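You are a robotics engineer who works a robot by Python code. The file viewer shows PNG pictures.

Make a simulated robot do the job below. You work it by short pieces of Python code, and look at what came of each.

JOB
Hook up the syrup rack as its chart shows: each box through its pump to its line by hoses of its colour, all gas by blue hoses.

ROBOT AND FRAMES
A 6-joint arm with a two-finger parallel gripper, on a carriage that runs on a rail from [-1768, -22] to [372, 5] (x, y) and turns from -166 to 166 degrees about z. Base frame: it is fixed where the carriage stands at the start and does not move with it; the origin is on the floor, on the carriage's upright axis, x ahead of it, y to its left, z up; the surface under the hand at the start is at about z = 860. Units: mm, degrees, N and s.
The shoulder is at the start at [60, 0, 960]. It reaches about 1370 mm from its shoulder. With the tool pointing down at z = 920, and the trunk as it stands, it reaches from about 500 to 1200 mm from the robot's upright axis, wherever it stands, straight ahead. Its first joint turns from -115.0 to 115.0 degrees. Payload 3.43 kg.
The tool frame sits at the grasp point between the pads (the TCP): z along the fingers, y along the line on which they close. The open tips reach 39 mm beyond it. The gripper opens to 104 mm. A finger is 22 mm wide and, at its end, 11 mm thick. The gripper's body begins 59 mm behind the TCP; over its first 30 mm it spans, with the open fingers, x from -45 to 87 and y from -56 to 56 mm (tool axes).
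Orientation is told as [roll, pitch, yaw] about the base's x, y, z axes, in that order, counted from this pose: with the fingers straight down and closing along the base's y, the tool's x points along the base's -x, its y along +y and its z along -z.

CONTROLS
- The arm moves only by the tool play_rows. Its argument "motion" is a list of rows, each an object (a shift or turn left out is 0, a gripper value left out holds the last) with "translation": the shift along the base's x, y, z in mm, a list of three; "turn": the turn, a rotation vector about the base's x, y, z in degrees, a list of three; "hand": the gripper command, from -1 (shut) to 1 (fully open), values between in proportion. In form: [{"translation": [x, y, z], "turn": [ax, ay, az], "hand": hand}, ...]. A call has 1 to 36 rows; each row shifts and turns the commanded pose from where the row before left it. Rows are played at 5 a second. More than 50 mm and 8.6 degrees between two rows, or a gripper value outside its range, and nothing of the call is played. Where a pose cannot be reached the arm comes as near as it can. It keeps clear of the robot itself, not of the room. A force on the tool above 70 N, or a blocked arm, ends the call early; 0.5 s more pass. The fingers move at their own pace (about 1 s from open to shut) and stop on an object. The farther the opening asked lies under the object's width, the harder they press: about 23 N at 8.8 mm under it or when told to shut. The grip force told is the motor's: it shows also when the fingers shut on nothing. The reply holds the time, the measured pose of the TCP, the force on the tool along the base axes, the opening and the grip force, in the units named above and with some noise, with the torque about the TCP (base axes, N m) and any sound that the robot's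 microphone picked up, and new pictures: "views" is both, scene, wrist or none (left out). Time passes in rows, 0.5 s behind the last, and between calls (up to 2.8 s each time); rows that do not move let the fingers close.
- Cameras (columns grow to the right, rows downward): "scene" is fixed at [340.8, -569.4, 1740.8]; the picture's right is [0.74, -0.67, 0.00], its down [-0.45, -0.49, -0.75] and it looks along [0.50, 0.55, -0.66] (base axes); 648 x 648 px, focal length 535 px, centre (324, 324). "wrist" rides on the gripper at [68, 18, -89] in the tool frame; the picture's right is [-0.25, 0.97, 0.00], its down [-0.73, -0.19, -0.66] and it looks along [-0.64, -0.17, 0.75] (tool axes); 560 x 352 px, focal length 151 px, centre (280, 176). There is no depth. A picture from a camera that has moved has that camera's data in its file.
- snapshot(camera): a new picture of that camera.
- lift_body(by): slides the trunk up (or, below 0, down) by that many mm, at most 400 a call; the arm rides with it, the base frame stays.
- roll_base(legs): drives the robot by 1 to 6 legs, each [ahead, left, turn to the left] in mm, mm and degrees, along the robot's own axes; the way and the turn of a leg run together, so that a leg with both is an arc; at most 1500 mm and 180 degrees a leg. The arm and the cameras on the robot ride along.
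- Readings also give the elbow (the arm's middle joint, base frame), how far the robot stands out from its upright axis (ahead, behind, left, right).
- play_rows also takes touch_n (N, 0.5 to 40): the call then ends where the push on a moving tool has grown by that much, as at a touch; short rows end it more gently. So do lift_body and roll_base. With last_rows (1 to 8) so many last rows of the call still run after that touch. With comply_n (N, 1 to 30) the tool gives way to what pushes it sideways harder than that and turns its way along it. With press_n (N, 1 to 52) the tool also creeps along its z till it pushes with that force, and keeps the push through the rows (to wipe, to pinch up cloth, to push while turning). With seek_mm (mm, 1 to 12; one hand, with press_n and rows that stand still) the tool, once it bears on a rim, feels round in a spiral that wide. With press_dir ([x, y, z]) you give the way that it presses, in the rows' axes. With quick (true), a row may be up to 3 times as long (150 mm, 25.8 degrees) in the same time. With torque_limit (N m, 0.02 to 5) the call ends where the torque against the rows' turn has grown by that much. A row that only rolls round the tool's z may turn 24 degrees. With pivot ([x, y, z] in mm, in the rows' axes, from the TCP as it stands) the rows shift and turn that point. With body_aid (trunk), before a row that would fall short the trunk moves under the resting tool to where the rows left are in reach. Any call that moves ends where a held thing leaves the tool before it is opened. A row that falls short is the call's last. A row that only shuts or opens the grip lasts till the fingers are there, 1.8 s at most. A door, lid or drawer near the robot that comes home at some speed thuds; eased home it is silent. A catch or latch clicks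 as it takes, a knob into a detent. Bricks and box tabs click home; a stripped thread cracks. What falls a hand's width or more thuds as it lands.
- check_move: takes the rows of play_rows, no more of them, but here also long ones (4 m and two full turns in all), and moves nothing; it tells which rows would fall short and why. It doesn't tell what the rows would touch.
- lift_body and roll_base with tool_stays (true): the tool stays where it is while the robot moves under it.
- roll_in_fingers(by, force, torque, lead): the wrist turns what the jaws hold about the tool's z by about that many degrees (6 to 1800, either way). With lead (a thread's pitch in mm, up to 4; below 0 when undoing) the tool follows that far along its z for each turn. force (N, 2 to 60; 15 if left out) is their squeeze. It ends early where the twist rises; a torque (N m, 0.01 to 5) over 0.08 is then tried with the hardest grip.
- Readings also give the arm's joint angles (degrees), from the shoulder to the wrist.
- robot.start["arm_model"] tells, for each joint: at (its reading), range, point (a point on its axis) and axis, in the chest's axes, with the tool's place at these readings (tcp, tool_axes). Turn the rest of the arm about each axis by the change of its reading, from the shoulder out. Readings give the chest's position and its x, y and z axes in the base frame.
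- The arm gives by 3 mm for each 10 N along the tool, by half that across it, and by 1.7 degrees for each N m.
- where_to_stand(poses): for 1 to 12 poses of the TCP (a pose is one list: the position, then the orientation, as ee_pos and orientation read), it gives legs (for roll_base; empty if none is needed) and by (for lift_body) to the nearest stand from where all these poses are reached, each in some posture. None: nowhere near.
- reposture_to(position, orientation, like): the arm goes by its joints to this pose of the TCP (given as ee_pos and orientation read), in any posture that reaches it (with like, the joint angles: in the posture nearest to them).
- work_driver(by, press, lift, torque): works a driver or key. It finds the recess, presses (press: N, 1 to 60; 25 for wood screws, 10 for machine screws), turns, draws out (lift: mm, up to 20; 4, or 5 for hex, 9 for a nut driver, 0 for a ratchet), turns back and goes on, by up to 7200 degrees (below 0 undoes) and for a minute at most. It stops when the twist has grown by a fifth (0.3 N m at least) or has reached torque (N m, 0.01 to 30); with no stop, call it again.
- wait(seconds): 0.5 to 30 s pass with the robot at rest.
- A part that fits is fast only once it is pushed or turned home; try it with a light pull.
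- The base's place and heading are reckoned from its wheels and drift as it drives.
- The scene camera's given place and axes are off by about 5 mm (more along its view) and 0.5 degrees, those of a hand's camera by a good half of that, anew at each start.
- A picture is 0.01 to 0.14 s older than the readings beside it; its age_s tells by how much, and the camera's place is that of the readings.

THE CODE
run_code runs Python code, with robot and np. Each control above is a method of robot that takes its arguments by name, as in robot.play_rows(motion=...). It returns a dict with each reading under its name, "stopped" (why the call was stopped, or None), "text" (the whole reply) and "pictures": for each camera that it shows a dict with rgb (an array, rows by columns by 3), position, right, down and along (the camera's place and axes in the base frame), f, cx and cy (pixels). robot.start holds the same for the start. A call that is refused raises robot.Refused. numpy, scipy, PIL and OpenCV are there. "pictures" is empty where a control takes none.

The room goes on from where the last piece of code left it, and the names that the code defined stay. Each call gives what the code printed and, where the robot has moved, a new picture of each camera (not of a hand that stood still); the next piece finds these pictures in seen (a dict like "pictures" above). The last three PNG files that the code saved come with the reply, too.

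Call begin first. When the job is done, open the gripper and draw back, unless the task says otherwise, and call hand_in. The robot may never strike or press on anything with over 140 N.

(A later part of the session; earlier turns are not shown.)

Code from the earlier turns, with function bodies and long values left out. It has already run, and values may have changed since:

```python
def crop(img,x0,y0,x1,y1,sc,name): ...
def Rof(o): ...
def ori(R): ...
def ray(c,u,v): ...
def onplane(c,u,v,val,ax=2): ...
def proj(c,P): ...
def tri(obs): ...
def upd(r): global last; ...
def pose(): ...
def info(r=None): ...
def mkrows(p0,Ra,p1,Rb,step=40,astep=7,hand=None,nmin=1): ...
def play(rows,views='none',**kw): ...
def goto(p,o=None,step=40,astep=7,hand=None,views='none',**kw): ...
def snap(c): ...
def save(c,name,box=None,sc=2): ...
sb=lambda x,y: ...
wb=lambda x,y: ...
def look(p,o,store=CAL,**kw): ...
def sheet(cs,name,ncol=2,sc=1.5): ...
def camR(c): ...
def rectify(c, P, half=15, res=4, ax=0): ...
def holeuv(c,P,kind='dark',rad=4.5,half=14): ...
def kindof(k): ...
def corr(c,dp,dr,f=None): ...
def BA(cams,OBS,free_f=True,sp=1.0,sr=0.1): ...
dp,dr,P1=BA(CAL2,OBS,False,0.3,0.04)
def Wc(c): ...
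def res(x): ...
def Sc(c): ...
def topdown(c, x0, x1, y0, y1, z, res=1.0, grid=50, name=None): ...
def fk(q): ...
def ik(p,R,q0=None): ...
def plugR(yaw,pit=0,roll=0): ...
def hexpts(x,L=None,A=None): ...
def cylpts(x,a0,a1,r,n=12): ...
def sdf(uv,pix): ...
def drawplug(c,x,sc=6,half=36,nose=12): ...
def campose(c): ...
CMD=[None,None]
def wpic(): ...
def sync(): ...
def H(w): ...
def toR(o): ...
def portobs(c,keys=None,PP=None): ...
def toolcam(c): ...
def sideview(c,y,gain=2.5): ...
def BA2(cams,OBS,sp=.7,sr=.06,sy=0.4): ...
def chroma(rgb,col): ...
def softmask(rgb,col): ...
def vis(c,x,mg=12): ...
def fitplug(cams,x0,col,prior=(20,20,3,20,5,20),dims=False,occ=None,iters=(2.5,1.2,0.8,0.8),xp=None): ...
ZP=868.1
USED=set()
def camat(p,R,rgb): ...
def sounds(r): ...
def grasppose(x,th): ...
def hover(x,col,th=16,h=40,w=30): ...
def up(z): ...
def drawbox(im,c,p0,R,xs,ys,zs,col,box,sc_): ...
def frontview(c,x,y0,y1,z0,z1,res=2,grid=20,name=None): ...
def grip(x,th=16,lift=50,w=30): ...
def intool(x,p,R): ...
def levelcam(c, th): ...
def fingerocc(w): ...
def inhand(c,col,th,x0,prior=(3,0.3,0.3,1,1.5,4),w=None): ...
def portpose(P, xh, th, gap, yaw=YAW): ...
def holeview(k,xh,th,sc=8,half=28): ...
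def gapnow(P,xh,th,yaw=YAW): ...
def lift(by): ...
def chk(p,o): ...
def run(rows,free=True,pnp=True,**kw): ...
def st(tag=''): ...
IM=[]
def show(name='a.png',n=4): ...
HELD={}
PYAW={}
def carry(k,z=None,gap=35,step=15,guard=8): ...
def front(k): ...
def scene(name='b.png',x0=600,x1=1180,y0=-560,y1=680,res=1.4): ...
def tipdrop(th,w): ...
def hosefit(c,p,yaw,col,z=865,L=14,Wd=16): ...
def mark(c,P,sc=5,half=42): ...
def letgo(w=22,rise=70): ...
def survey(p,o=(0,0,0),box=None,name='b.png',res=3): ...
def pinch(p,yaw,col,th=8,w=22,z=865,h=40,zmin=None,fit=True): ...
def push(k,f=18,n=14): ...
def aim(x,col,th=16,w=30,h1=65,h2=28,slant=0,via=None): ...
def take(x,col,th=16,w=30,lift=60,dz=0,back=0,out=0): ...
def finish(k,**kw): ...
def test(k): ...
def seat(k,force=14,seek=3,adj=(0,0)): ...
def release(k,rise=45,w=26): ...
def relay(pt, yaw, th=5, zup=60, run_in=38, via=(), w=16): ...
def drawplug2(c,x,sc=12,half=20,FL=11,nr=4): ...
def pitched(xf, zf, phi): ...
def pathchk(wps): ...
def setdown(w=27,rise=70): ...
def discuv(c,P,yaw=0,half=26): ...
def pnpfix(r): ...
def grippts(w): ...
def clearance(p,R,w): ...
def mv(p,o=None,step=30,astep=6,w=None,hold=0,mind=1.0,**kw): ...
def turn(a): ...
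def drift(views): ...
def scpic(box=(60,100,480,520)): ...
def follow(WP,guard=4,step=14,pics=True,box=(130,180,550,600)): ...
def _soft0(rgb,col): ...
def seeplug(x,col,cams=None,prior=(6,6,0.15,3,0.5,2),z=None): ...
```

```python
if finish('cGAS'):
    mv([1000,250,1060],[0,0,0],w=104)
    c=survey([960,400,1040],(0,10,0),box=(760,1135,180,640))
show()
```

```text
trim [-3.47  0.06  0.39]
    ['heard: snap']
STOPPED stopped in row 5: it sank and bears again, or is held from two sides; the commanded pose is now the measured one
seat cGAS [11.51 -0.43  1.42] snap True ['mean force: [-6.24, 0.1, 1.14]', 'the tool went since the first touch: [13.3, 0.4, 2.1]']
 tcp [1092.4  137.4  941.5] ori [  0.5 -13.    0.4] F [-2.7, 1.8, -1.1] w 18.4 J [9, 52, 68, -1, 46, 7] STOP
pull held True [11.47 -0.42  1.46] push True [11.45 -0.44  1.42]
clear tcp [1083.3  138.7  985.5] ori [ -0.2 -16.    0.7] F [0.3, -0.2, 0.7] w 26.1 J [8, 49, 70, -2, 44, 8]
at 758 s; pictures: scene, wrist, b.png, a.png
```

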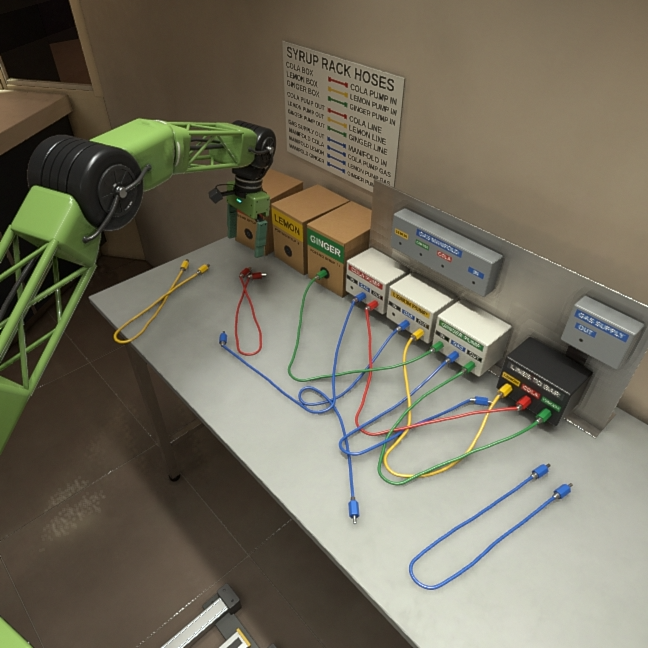

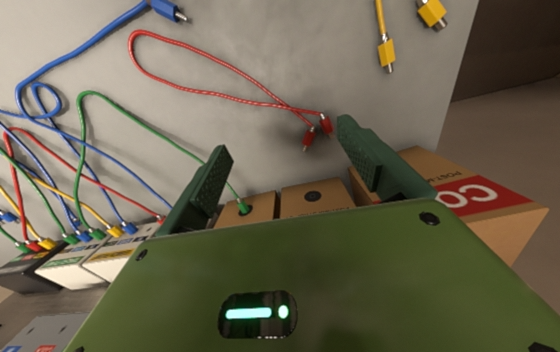

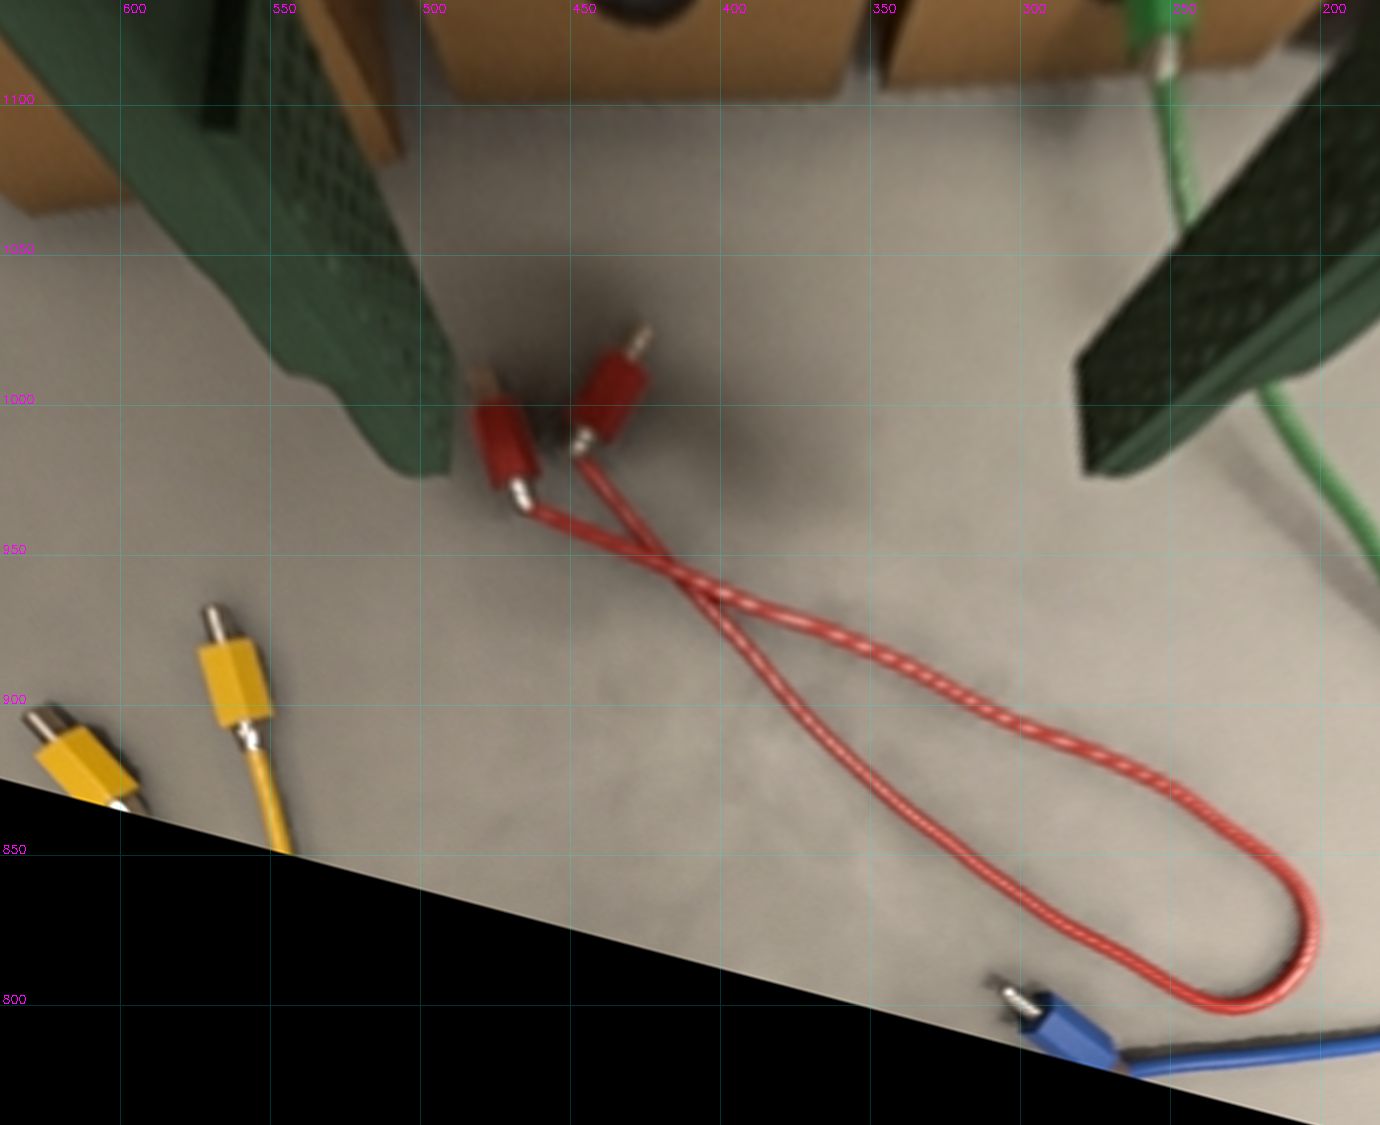

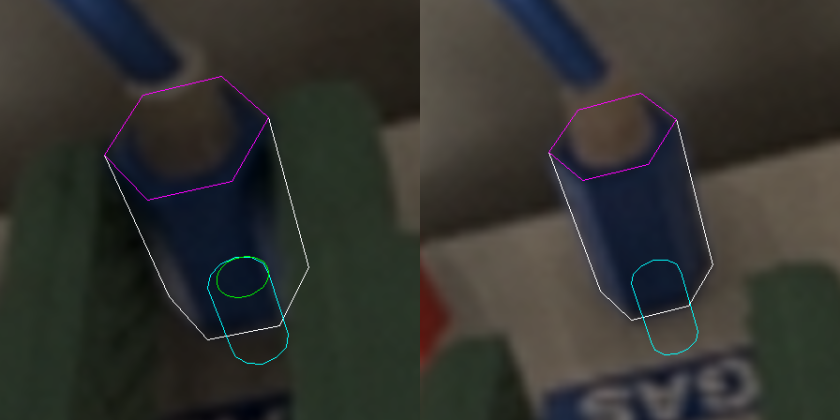

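```python
import inspect
print(USED)
print({k:np.round(v,1) for k,v in P1.items()})
st()
```

```text
{'gIN', 'cOUT', 'cGAS', 'Lc', 'lOUT', 'lGAS', 'Lg', 'Ll', 'gOUT', 'gGAS', 'Bg'}
{'Bg': array([1105.3,  287.4,  909.3]), 'Lc': array([1117.1, -316.4,  918.5]), 'Lg': array([1117.8, -360.5,  918.2]), 'Ll': array([1116.6, -272.5,  918.4]), 'Mc': array([1163.6,  -36.2, 1073.4]), 'Mg': array([1162.8,   23.8, 1073.4]), 'Min': array([1164.5, -116.2, 1073.3]), 'Ml': array([1162.6,   83.9, 1073.4]), 'Sup': array([1167.5, -351. , 1073.2]), 'cGAS': array([1111.4,  138.1,  918.5]), 'cIN': array([1111. ,  180.2,  918.4]), 'cOUT': array([1112. ,   96.1,  918.5]), 'gGAS': array([1114.8, -141.6,  918.4]), 'gIN': array([1114.3,  -99.7,  918.5]), 'gOUT': array([1115.4, -183.5,  918.4]), 'lGAS': array([1113.1,   -1.8,  918.5]), 'lIN': array([1112.6,   40.2,  918.5]), 'lOUT': array([1113.7,  -43.7,  918.5]), 'Bl': array([1103.4,  425.3,  909.4]), 'Bc': array([1074.4,  571.8,  909.4])}
 tcp [ 959.4  400.1 1040.8] ori [0.3 9.5 0. ] F [0.1, -0.2, 0.5] w 104.0 J [-6, 50, 58, 3, 79, 21]
at 758 s; pictures: none, as the robot has not moved
```

```python
c=survey([930,440,1040],(0,10,0),box=(700,1150,230,680),res=2)
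scpic((0,100,648,648))
show()
```

```text
at 759 s; pictures: scene, wrist, b.png, a.png
```

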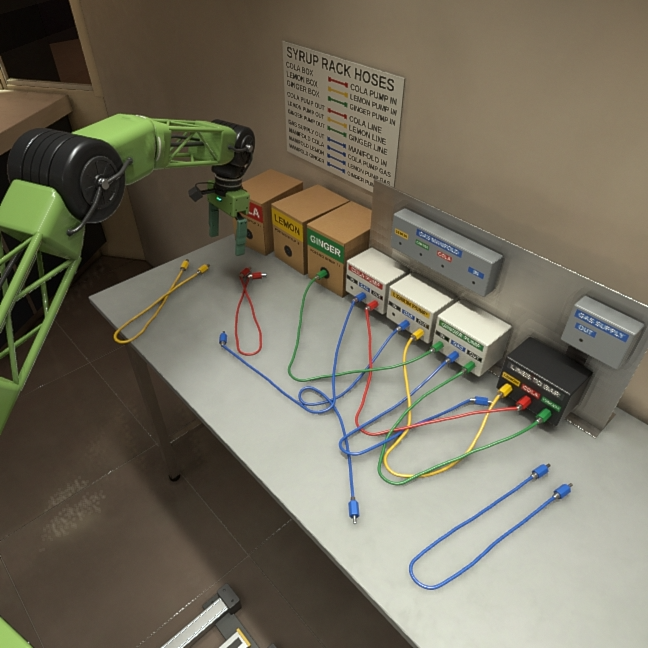

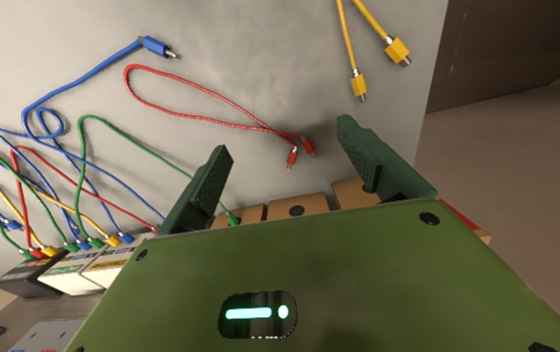

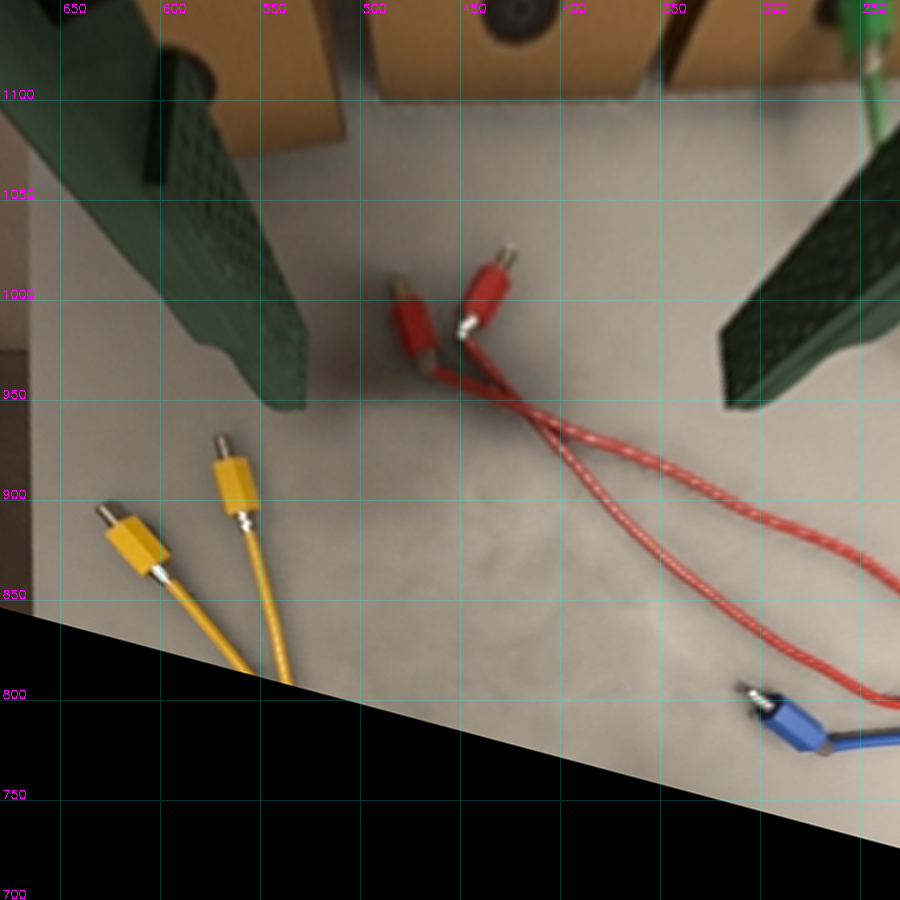

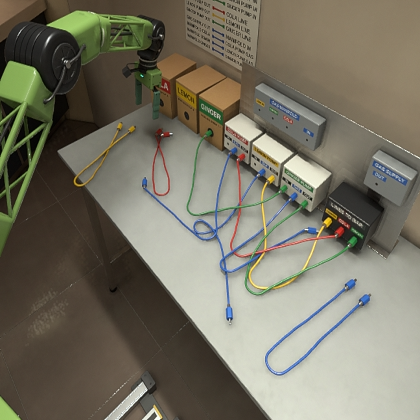

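```python
mv([975,450,1000],[0,-22,-32],w=26)
x=aim([1003,438,ZP,-32,0,0],'r',th=22,w=26)
show()
```

```text
fit [1000.53  438.69  868.1   -31.9    -0.05   -0.47] 0.088
fit [1000.95  439.03  868.07  -31.9    -0.02    0.25] 0.123
aim tcp [993.1 442.8 915.6] ori [  0.1 -22.2 -32. ] F [0.8, 0.1, 0.4] w 26.4 J [-12, 53, 71, -26, 47, 77]
at 765 s; pictures: scene, wrist, a.png
```

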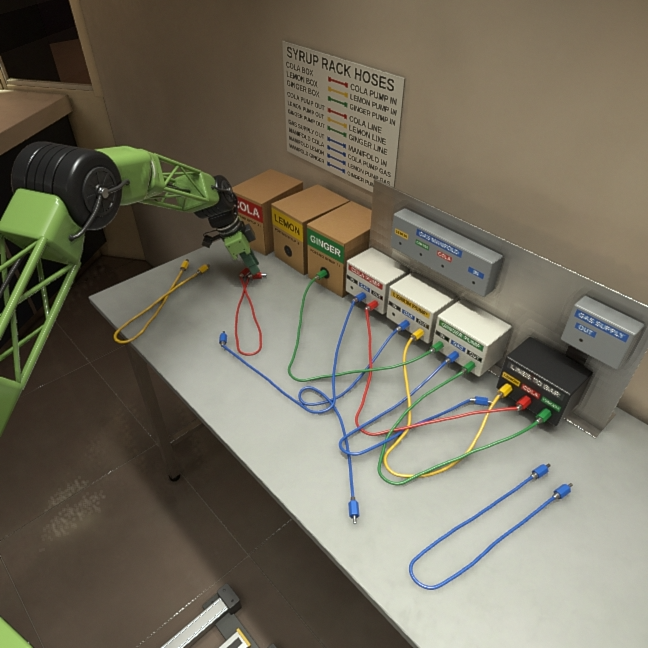

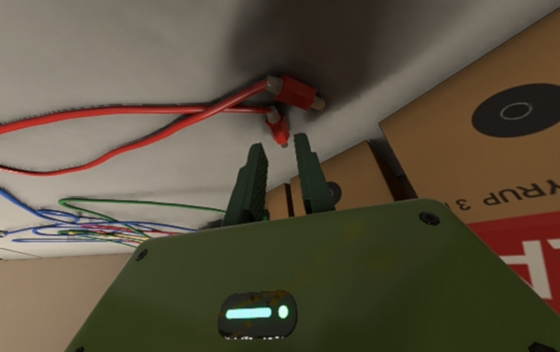

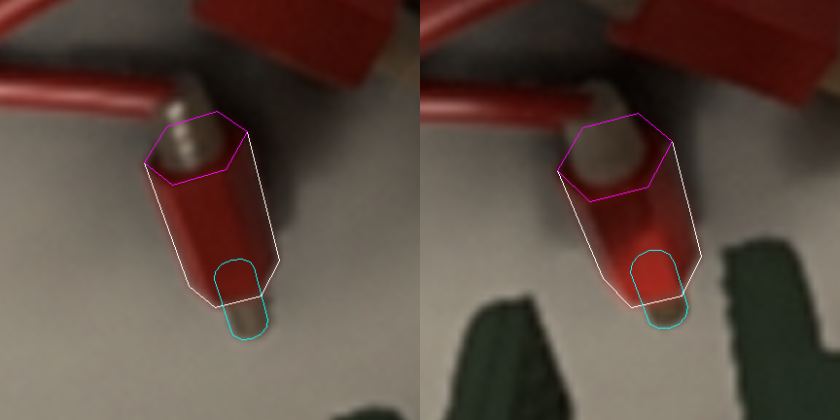

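```python
ok=take(x,'r',22,25,lift=50)
scpic((130,180,430,420))
show()
```

```text
down tcp [994.3 443.  889.1] ori [  0.2 -21.6 -32. ] F [-0.2, -0.5, -0.1] w 26.4 J [-12, 54, 71, -26, 45, 77] 
nominal 7.7 -20.1 in hand [  7.56  -0.02 -20.13  -0.02   0.04  -0.09] 0.12 w 18.9
lift tcp [993.9 443.4 938.5] ori [  0.2 -21.6 -32.1] F [0.1, -0.6, -0.3] w 18.9 J [-12, 52, 70, -24, 49, 75]
at 769 s; pictures: scene, wrist, a.png
```

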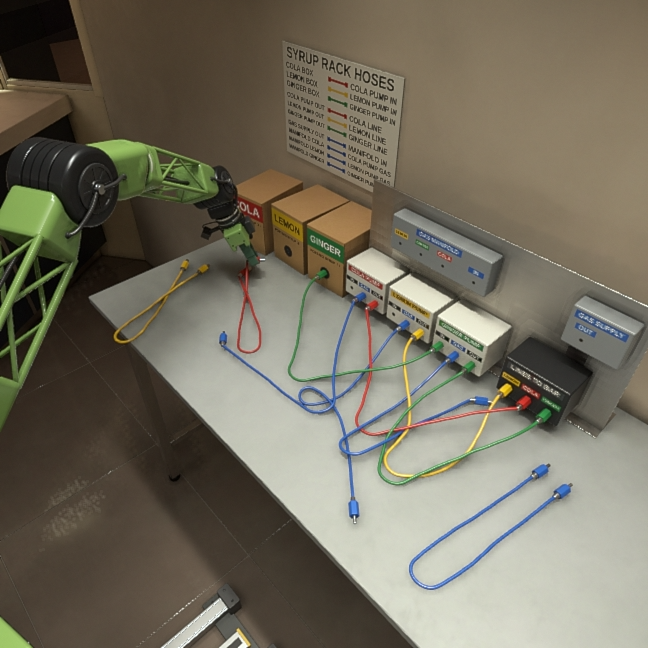

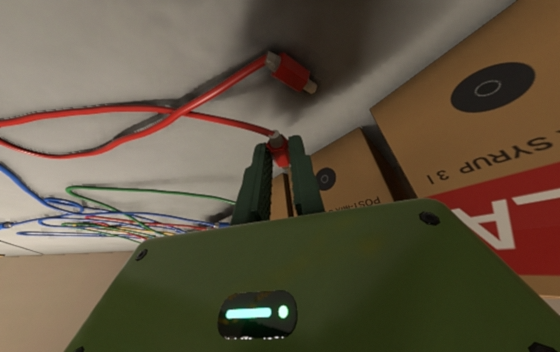

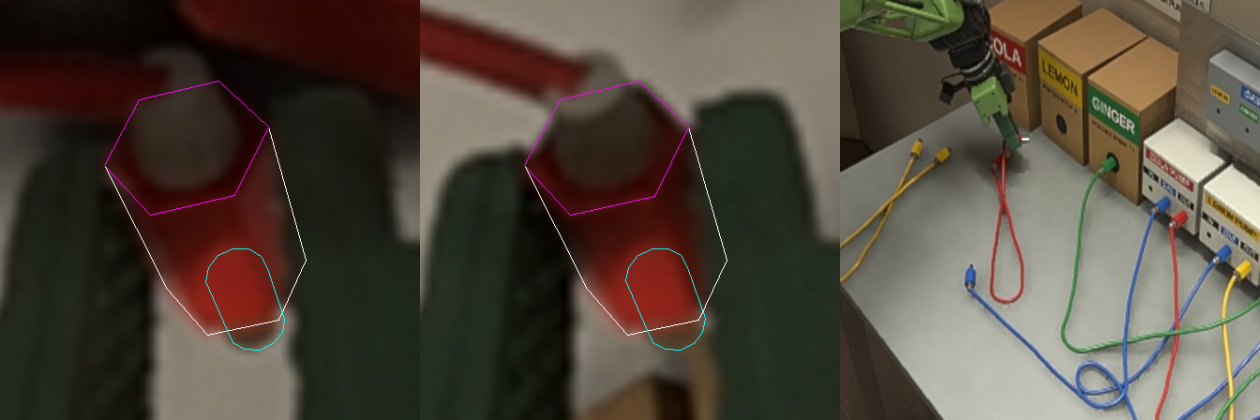

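```python
p,R=portpose(P1['Bc'],HELD['xh'],22,35,PYAW['Bc']);print(p)
pathchk([(p+[0,0,40],R),(p,R),(portpose(P1['Bc'],HELD['xh'],22,-14,PYAW['Bc'])[0],R)])
ok=carry('Bc',z=965)
scpic((130,180,430,420))
show()
```

```text
[1006.61  561.55  929.53]
[1006.61  561.55  969.53] [[-0.92 -0.15  0.37]
 [-0.14  0.99  0.06]
 [-0.37  0.   -0.93]] [-16.  54.  62. -12.  44.  30.] 0.0
[1006.61  561.55  929.53] [[-0.92 -0.15  0.37]
 [-0.14  0.99  0.06]
 [-0.37  0.   -0.93]] [-16.  56.  64. -13.  41.  31.] 0.0
[1055.06  568.88  929.53] [[-0.92 -0.15  0.37]
 [-0.14  0.99  0.06]
 [-0.37  0.   -0.93]] [-15.  60.  52. -11.  48.  28.] 0.0
every row is in reach 8
over tcp [1006.2  560.7  964.7] ori [  0.2 -22.3   8.2] F [-0.5, -1.0, 0.1] w 18.9 J [-15, 54, 62, -12, 43, 30]
at 773 s; pictures: scene, wrist, a.png
```

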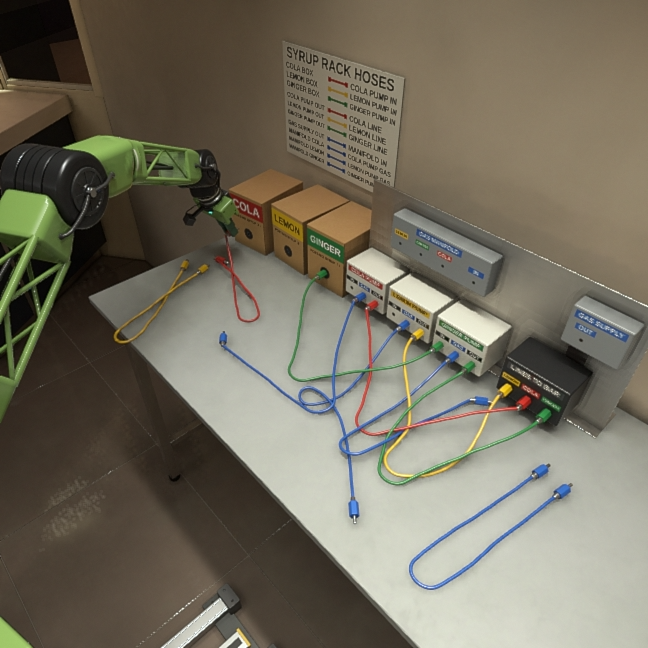

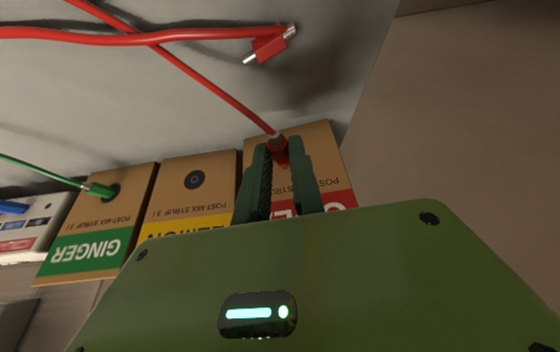

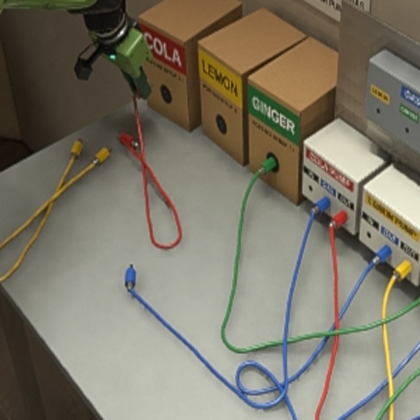

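```python
front('Bc')
scpic((170,180,350,340))
show()
```

```text
['Bl'] [0.46 0.47 0.17]
front tcp [1036.1  566.   929.7] ori [ -0.1 -22.5   8.7] F [0.6, -1.0, 0.3] w 18.9 J [-15, 58, 57, -12, 44, 29] 
[-4.96 -0.    0.51]
at 777 s; pictures: scene, wrist, a.png
```

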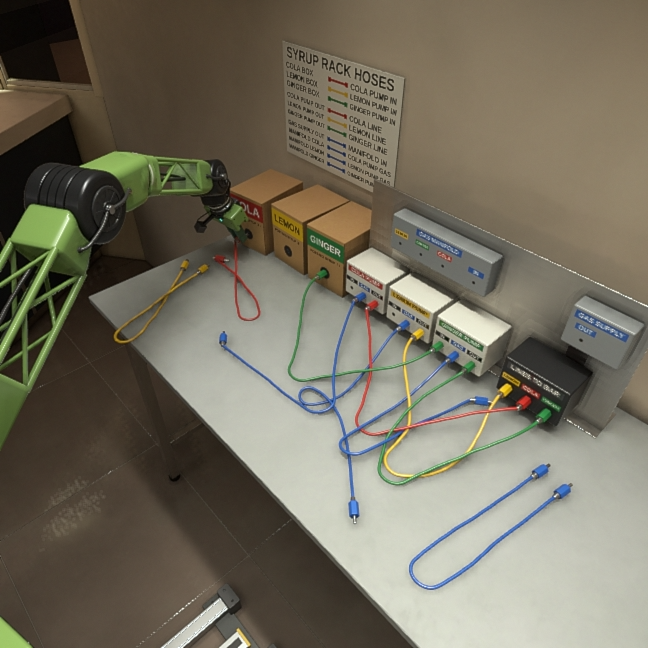

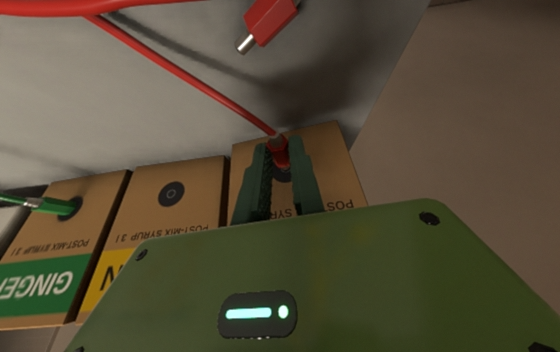

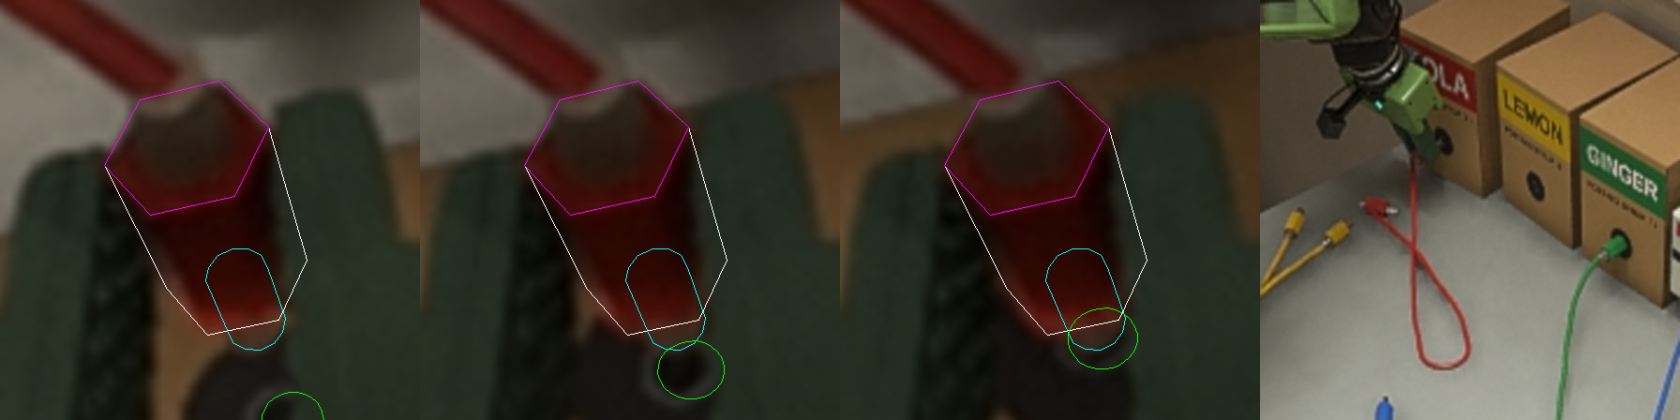

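```python
P1['Bc']=P1['Bc']-1.6*plugR(8.6)[:,1]
k='Bc';xh,th=HELD['xh'],HELD['th']
p,R=portpose(P1[k],xh,th,20,8.6);mv(p,R,step=6,hold=1);IM.append(holeview(k,xh,th))
p,R=portpose(P1[k],xh,th,14,8.6);mv(p,R,step=6,hold=1);IM.append(holeview(k,xh,th))
p,R=portpose(P1[k],xh,th,5,8.6);mv(p,R,step=4,hold=1);IM.append(holeview(k,xh,th));print(gapnow(P1[k],xh,th,8.6))
show()
```

```text
[-5.92 -0.63 -0.19]
at 779 s; pictures: scene, wrist, a.png
```

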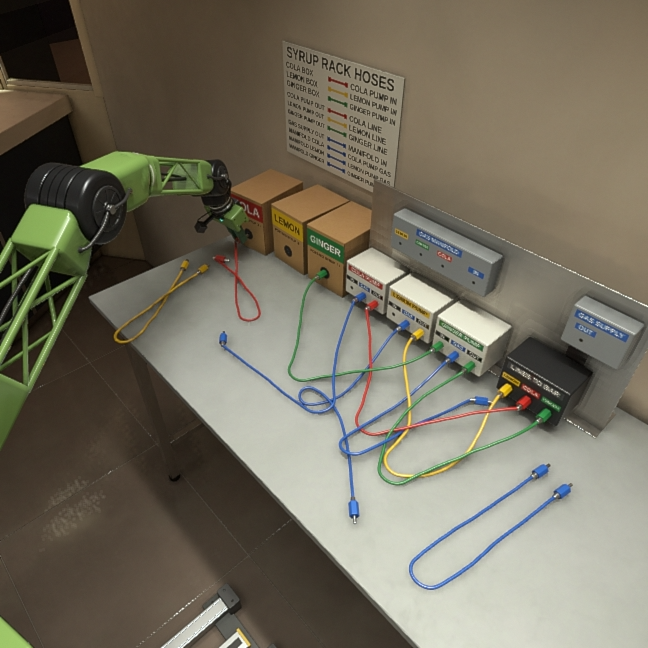

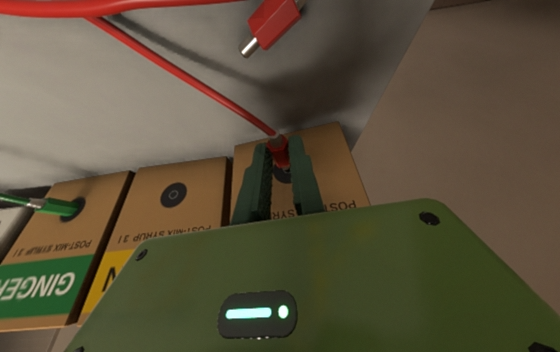

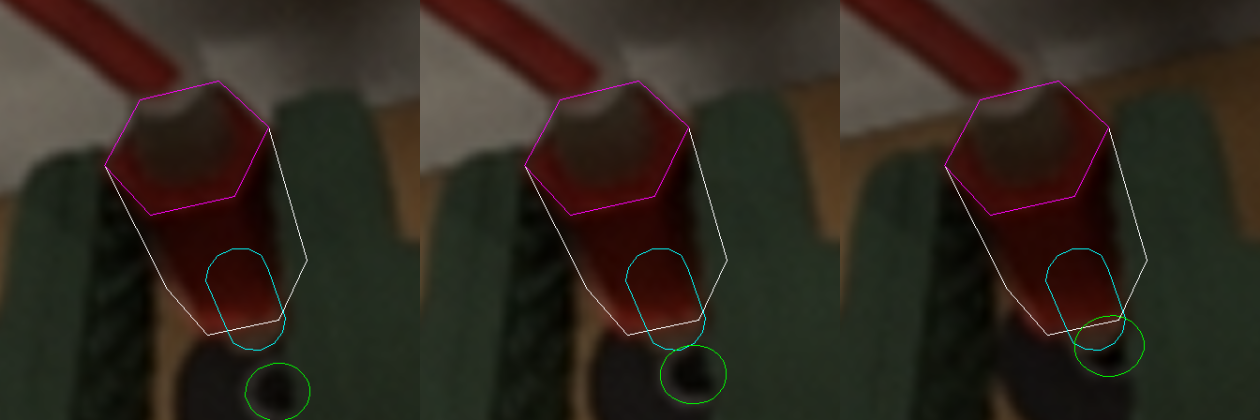

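```python
ok=finish('Bc',force=13);print(ok)
scpic((170,180,350,340))
show()
```

```text
['heard: snap']
STOPPED stopped in row 5: it sank and bears again, or is held from two sides; the commanded pose is now the measured one
seat Bc [14.05 -0.76  0.05] snap True ['mean force: [-6.34, 0.5, 0.98]', 'the tool went since the first touch: [10.1, 1.1, 0.8]']
 tcp [1056.4  566.   931. ] ori [  1.9 -19.5   8. ] F [0.5, 2.8, 0.8] w 18.2 J [-13, 60, 50, -7, 50, 25] STOP
pull held True [14.27 -0.11  0.02] push True [14.33 -0.13  0.02]
clear tcp [1048.9  566.5  975.6] ori [ -0.  -21.5   8.7] F [0.0, 0.3, -0.1] w 26.1 J [-14, 58, 51, -10, 51, 26] 
True
at 791 s; pictures: scene, wrist, a.png
```

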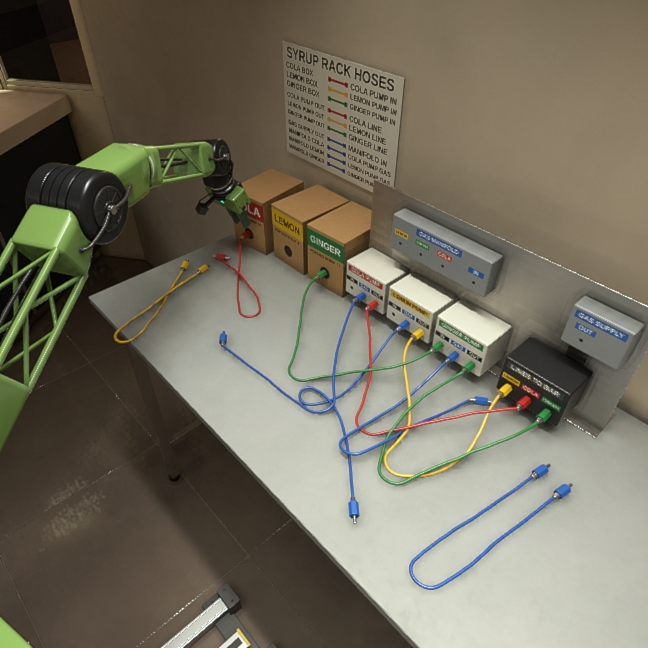

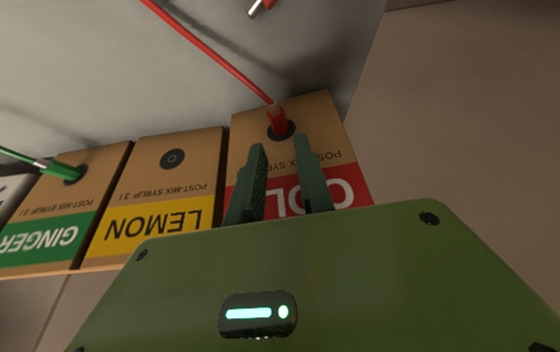

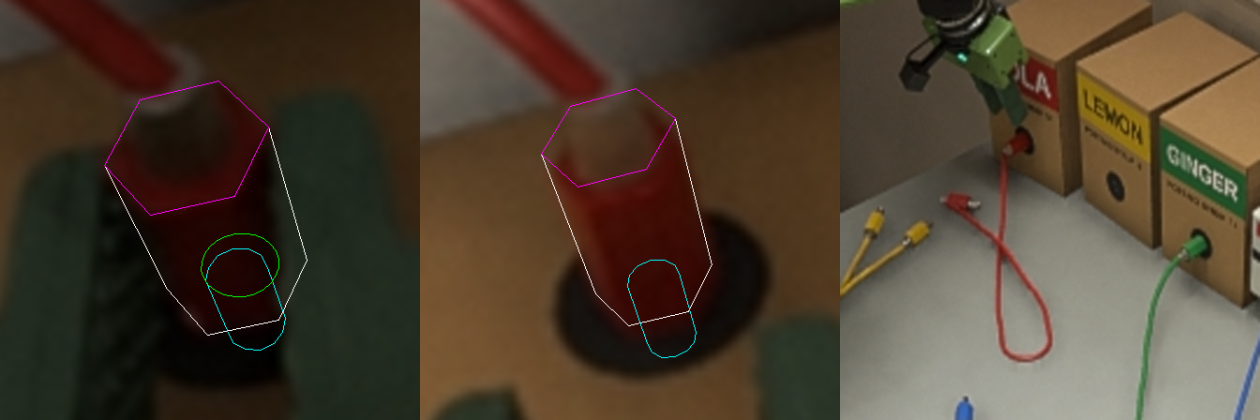

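```python
mv(CMD[0]+[-60,-10,45],[0,-12,5],step=15)
c=survey([930,520,1040],(0,8,0),box=(750,1150,280,680),res=2)
scpic((130,180,430,420))
show()
```

```text
at 794 s; pictures: scene, wrist, b.png, a.png
```

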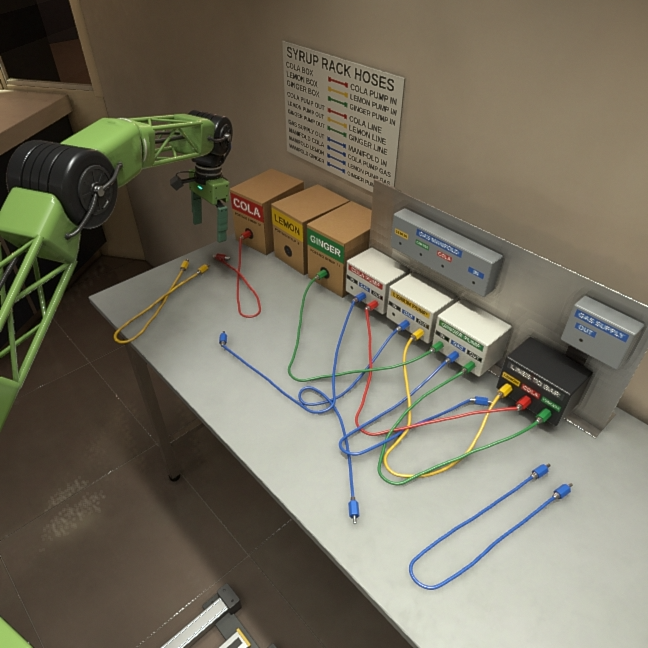

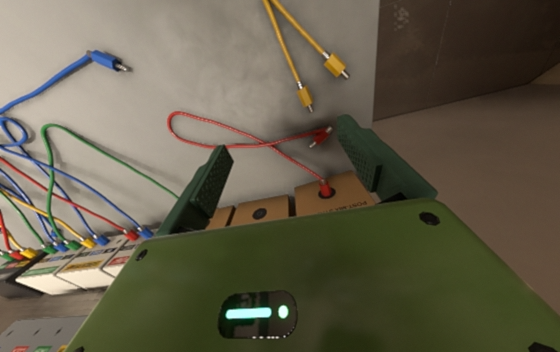

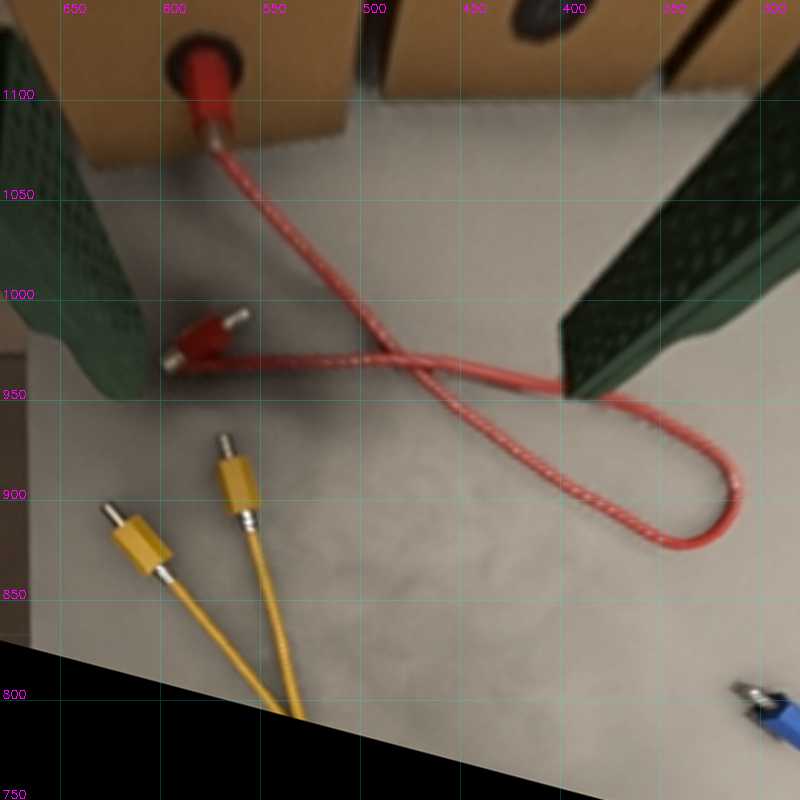

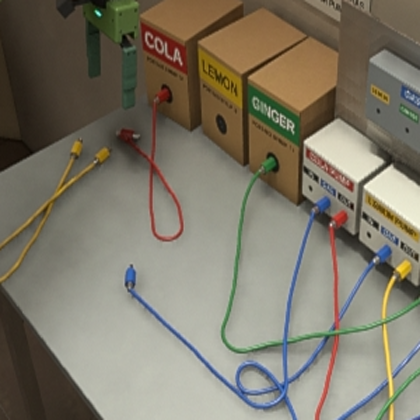

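```python
pathchk([([969,533,1000],[0,-6,90]),([969,533,890],[0,-6,90]),([940,450,970],[0,-6,45]),([915,370,890],[0,-6,0])])
mv([950,530,1010],[0,-6,45],w=16)
mv([969,533,980],[0,-6,90],w=16)
ok=pinch([969,538],90,'r',th=6,w=16);print(ok)
show()
```

```text
[969, 533, 1000] [0, -6, 90] [-13.  54.  55.   6.  68. -64.] 0.0
[969, 533, 890] [0, -6, 90] [-13.  58.  61.   6.  59. -65.] 0.0
[940, 450, 970] [0, -6, 45] [-10.  48.  73.   2.  53. -21.] 0.0
[915, 370, 890] [0, -6, 0] [-7. 48. 86. -4. 41. 26.] 0.0
every row is in reach 27
hose [969.1 538. ] 90.1
down -1.4 tcp [971.8 538.8 884. ] ori [-0.1 -6.1 90.4] F [0.3, -0.3, 1.3] w 15.5 J [-12, 58, 59, 6, 58, -64] STOP
pinch tcp [970.4 540.3 882.9] ori [-0.2 -6.1 90.3] F [0.2, -0.3, -0.4] w 5.1 J [-12, 59, 59, 6, 58, -64] 
True
at 805 s; pictures: scene, wrist, a.png
```

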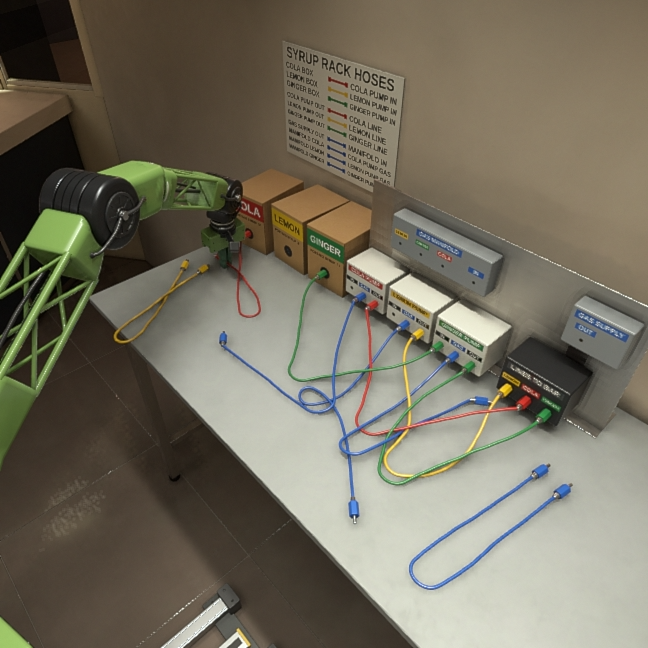

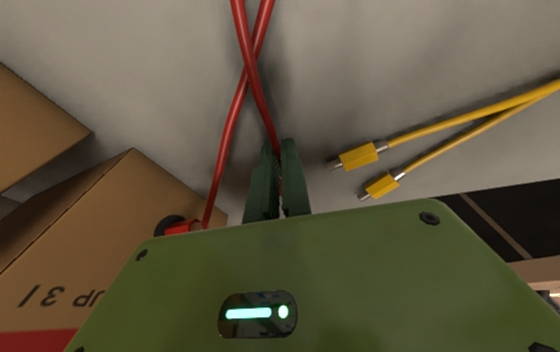

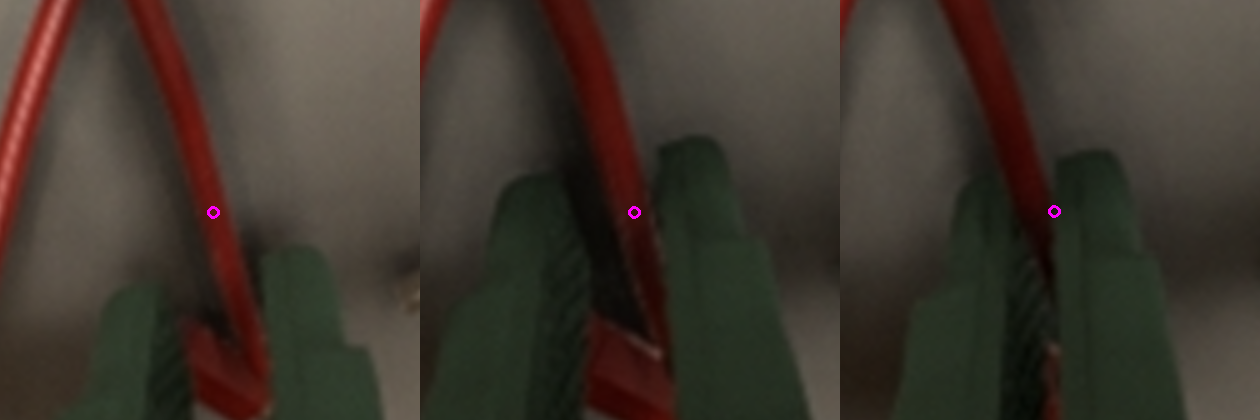

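```python
z0=CMD[0][2]
mv(CMD[0]+[0,0,90],step=10,hold=1);scpic((150,180,370,400))
follow([([960,460,z0+95],[0,-6,50]),([965,365,z0+90],[0,-6,0])],guard=4,box=(150,180,370,400))
show()
```

```text
wp tcp [960.2 461.4 977.9] ori [ 0.1 -6.1 49.7] F [0.4, 0.0, -0.7] w 5.1 J [-9, 49, 68, 3, 56, -25] 
wp tcp [963.4 363.8 971.5] ori [ 0.3 -6.   0.3] F [1.3, 0.5, 0.2] w 5.1 J [-5, 47, 75, -2, 51, 22]
at 814 s; pictures: scene, wrist, a.png
```

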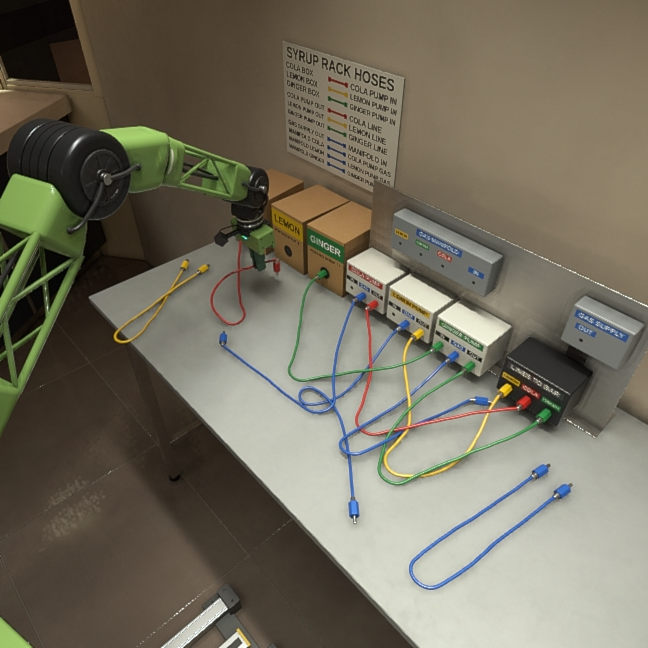

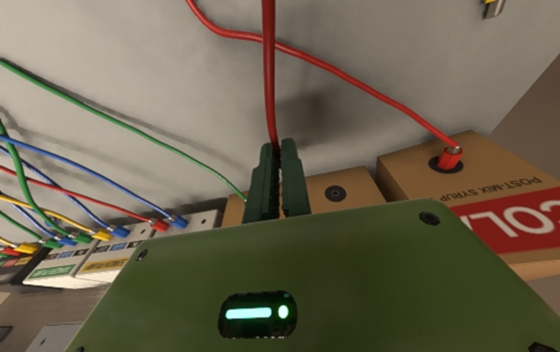

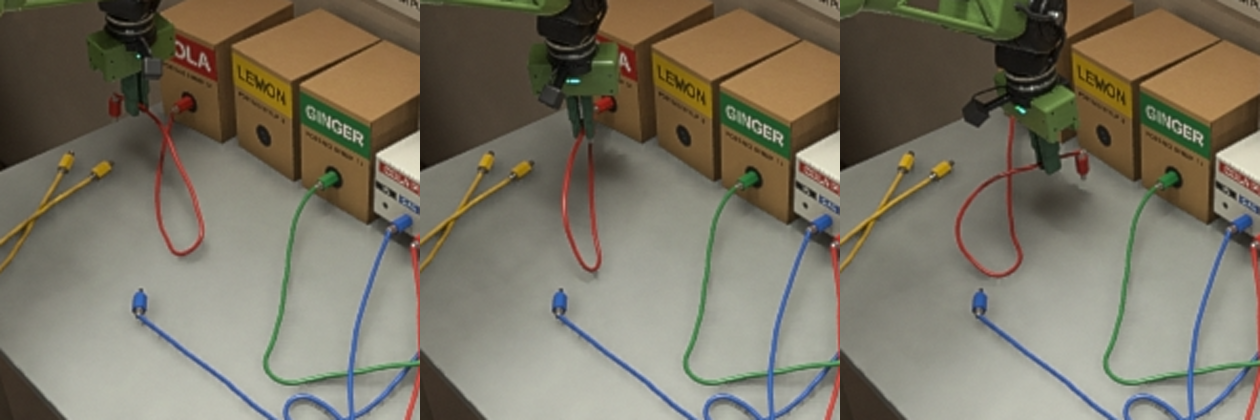

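```python
mv([965,335,z0+75],[0,-6,0],step=8,hold=4);scpic((150,180,370,400))
mv([958,335,z0+52],step=5)
r=mv([910,335,z0+3],step=4,touch_n=3);st('laid');scpic((150,180,370,400))
letgo(w=16)
c=survey([930,340,1030],(0,8,0),box=(750,1150,150,620),res=2)
scpic((150,180,370,400))
show()
```

```text
laid tcp [911.  334.1 887.4] ori [-0.  -6.2 -0.1] F [0.0, 0.3, -0.3] w 5.1 J [-5, 46, 88, -3, 38, 24]
at 833 s; pictures: scene, wrist, b.png, a.png
```

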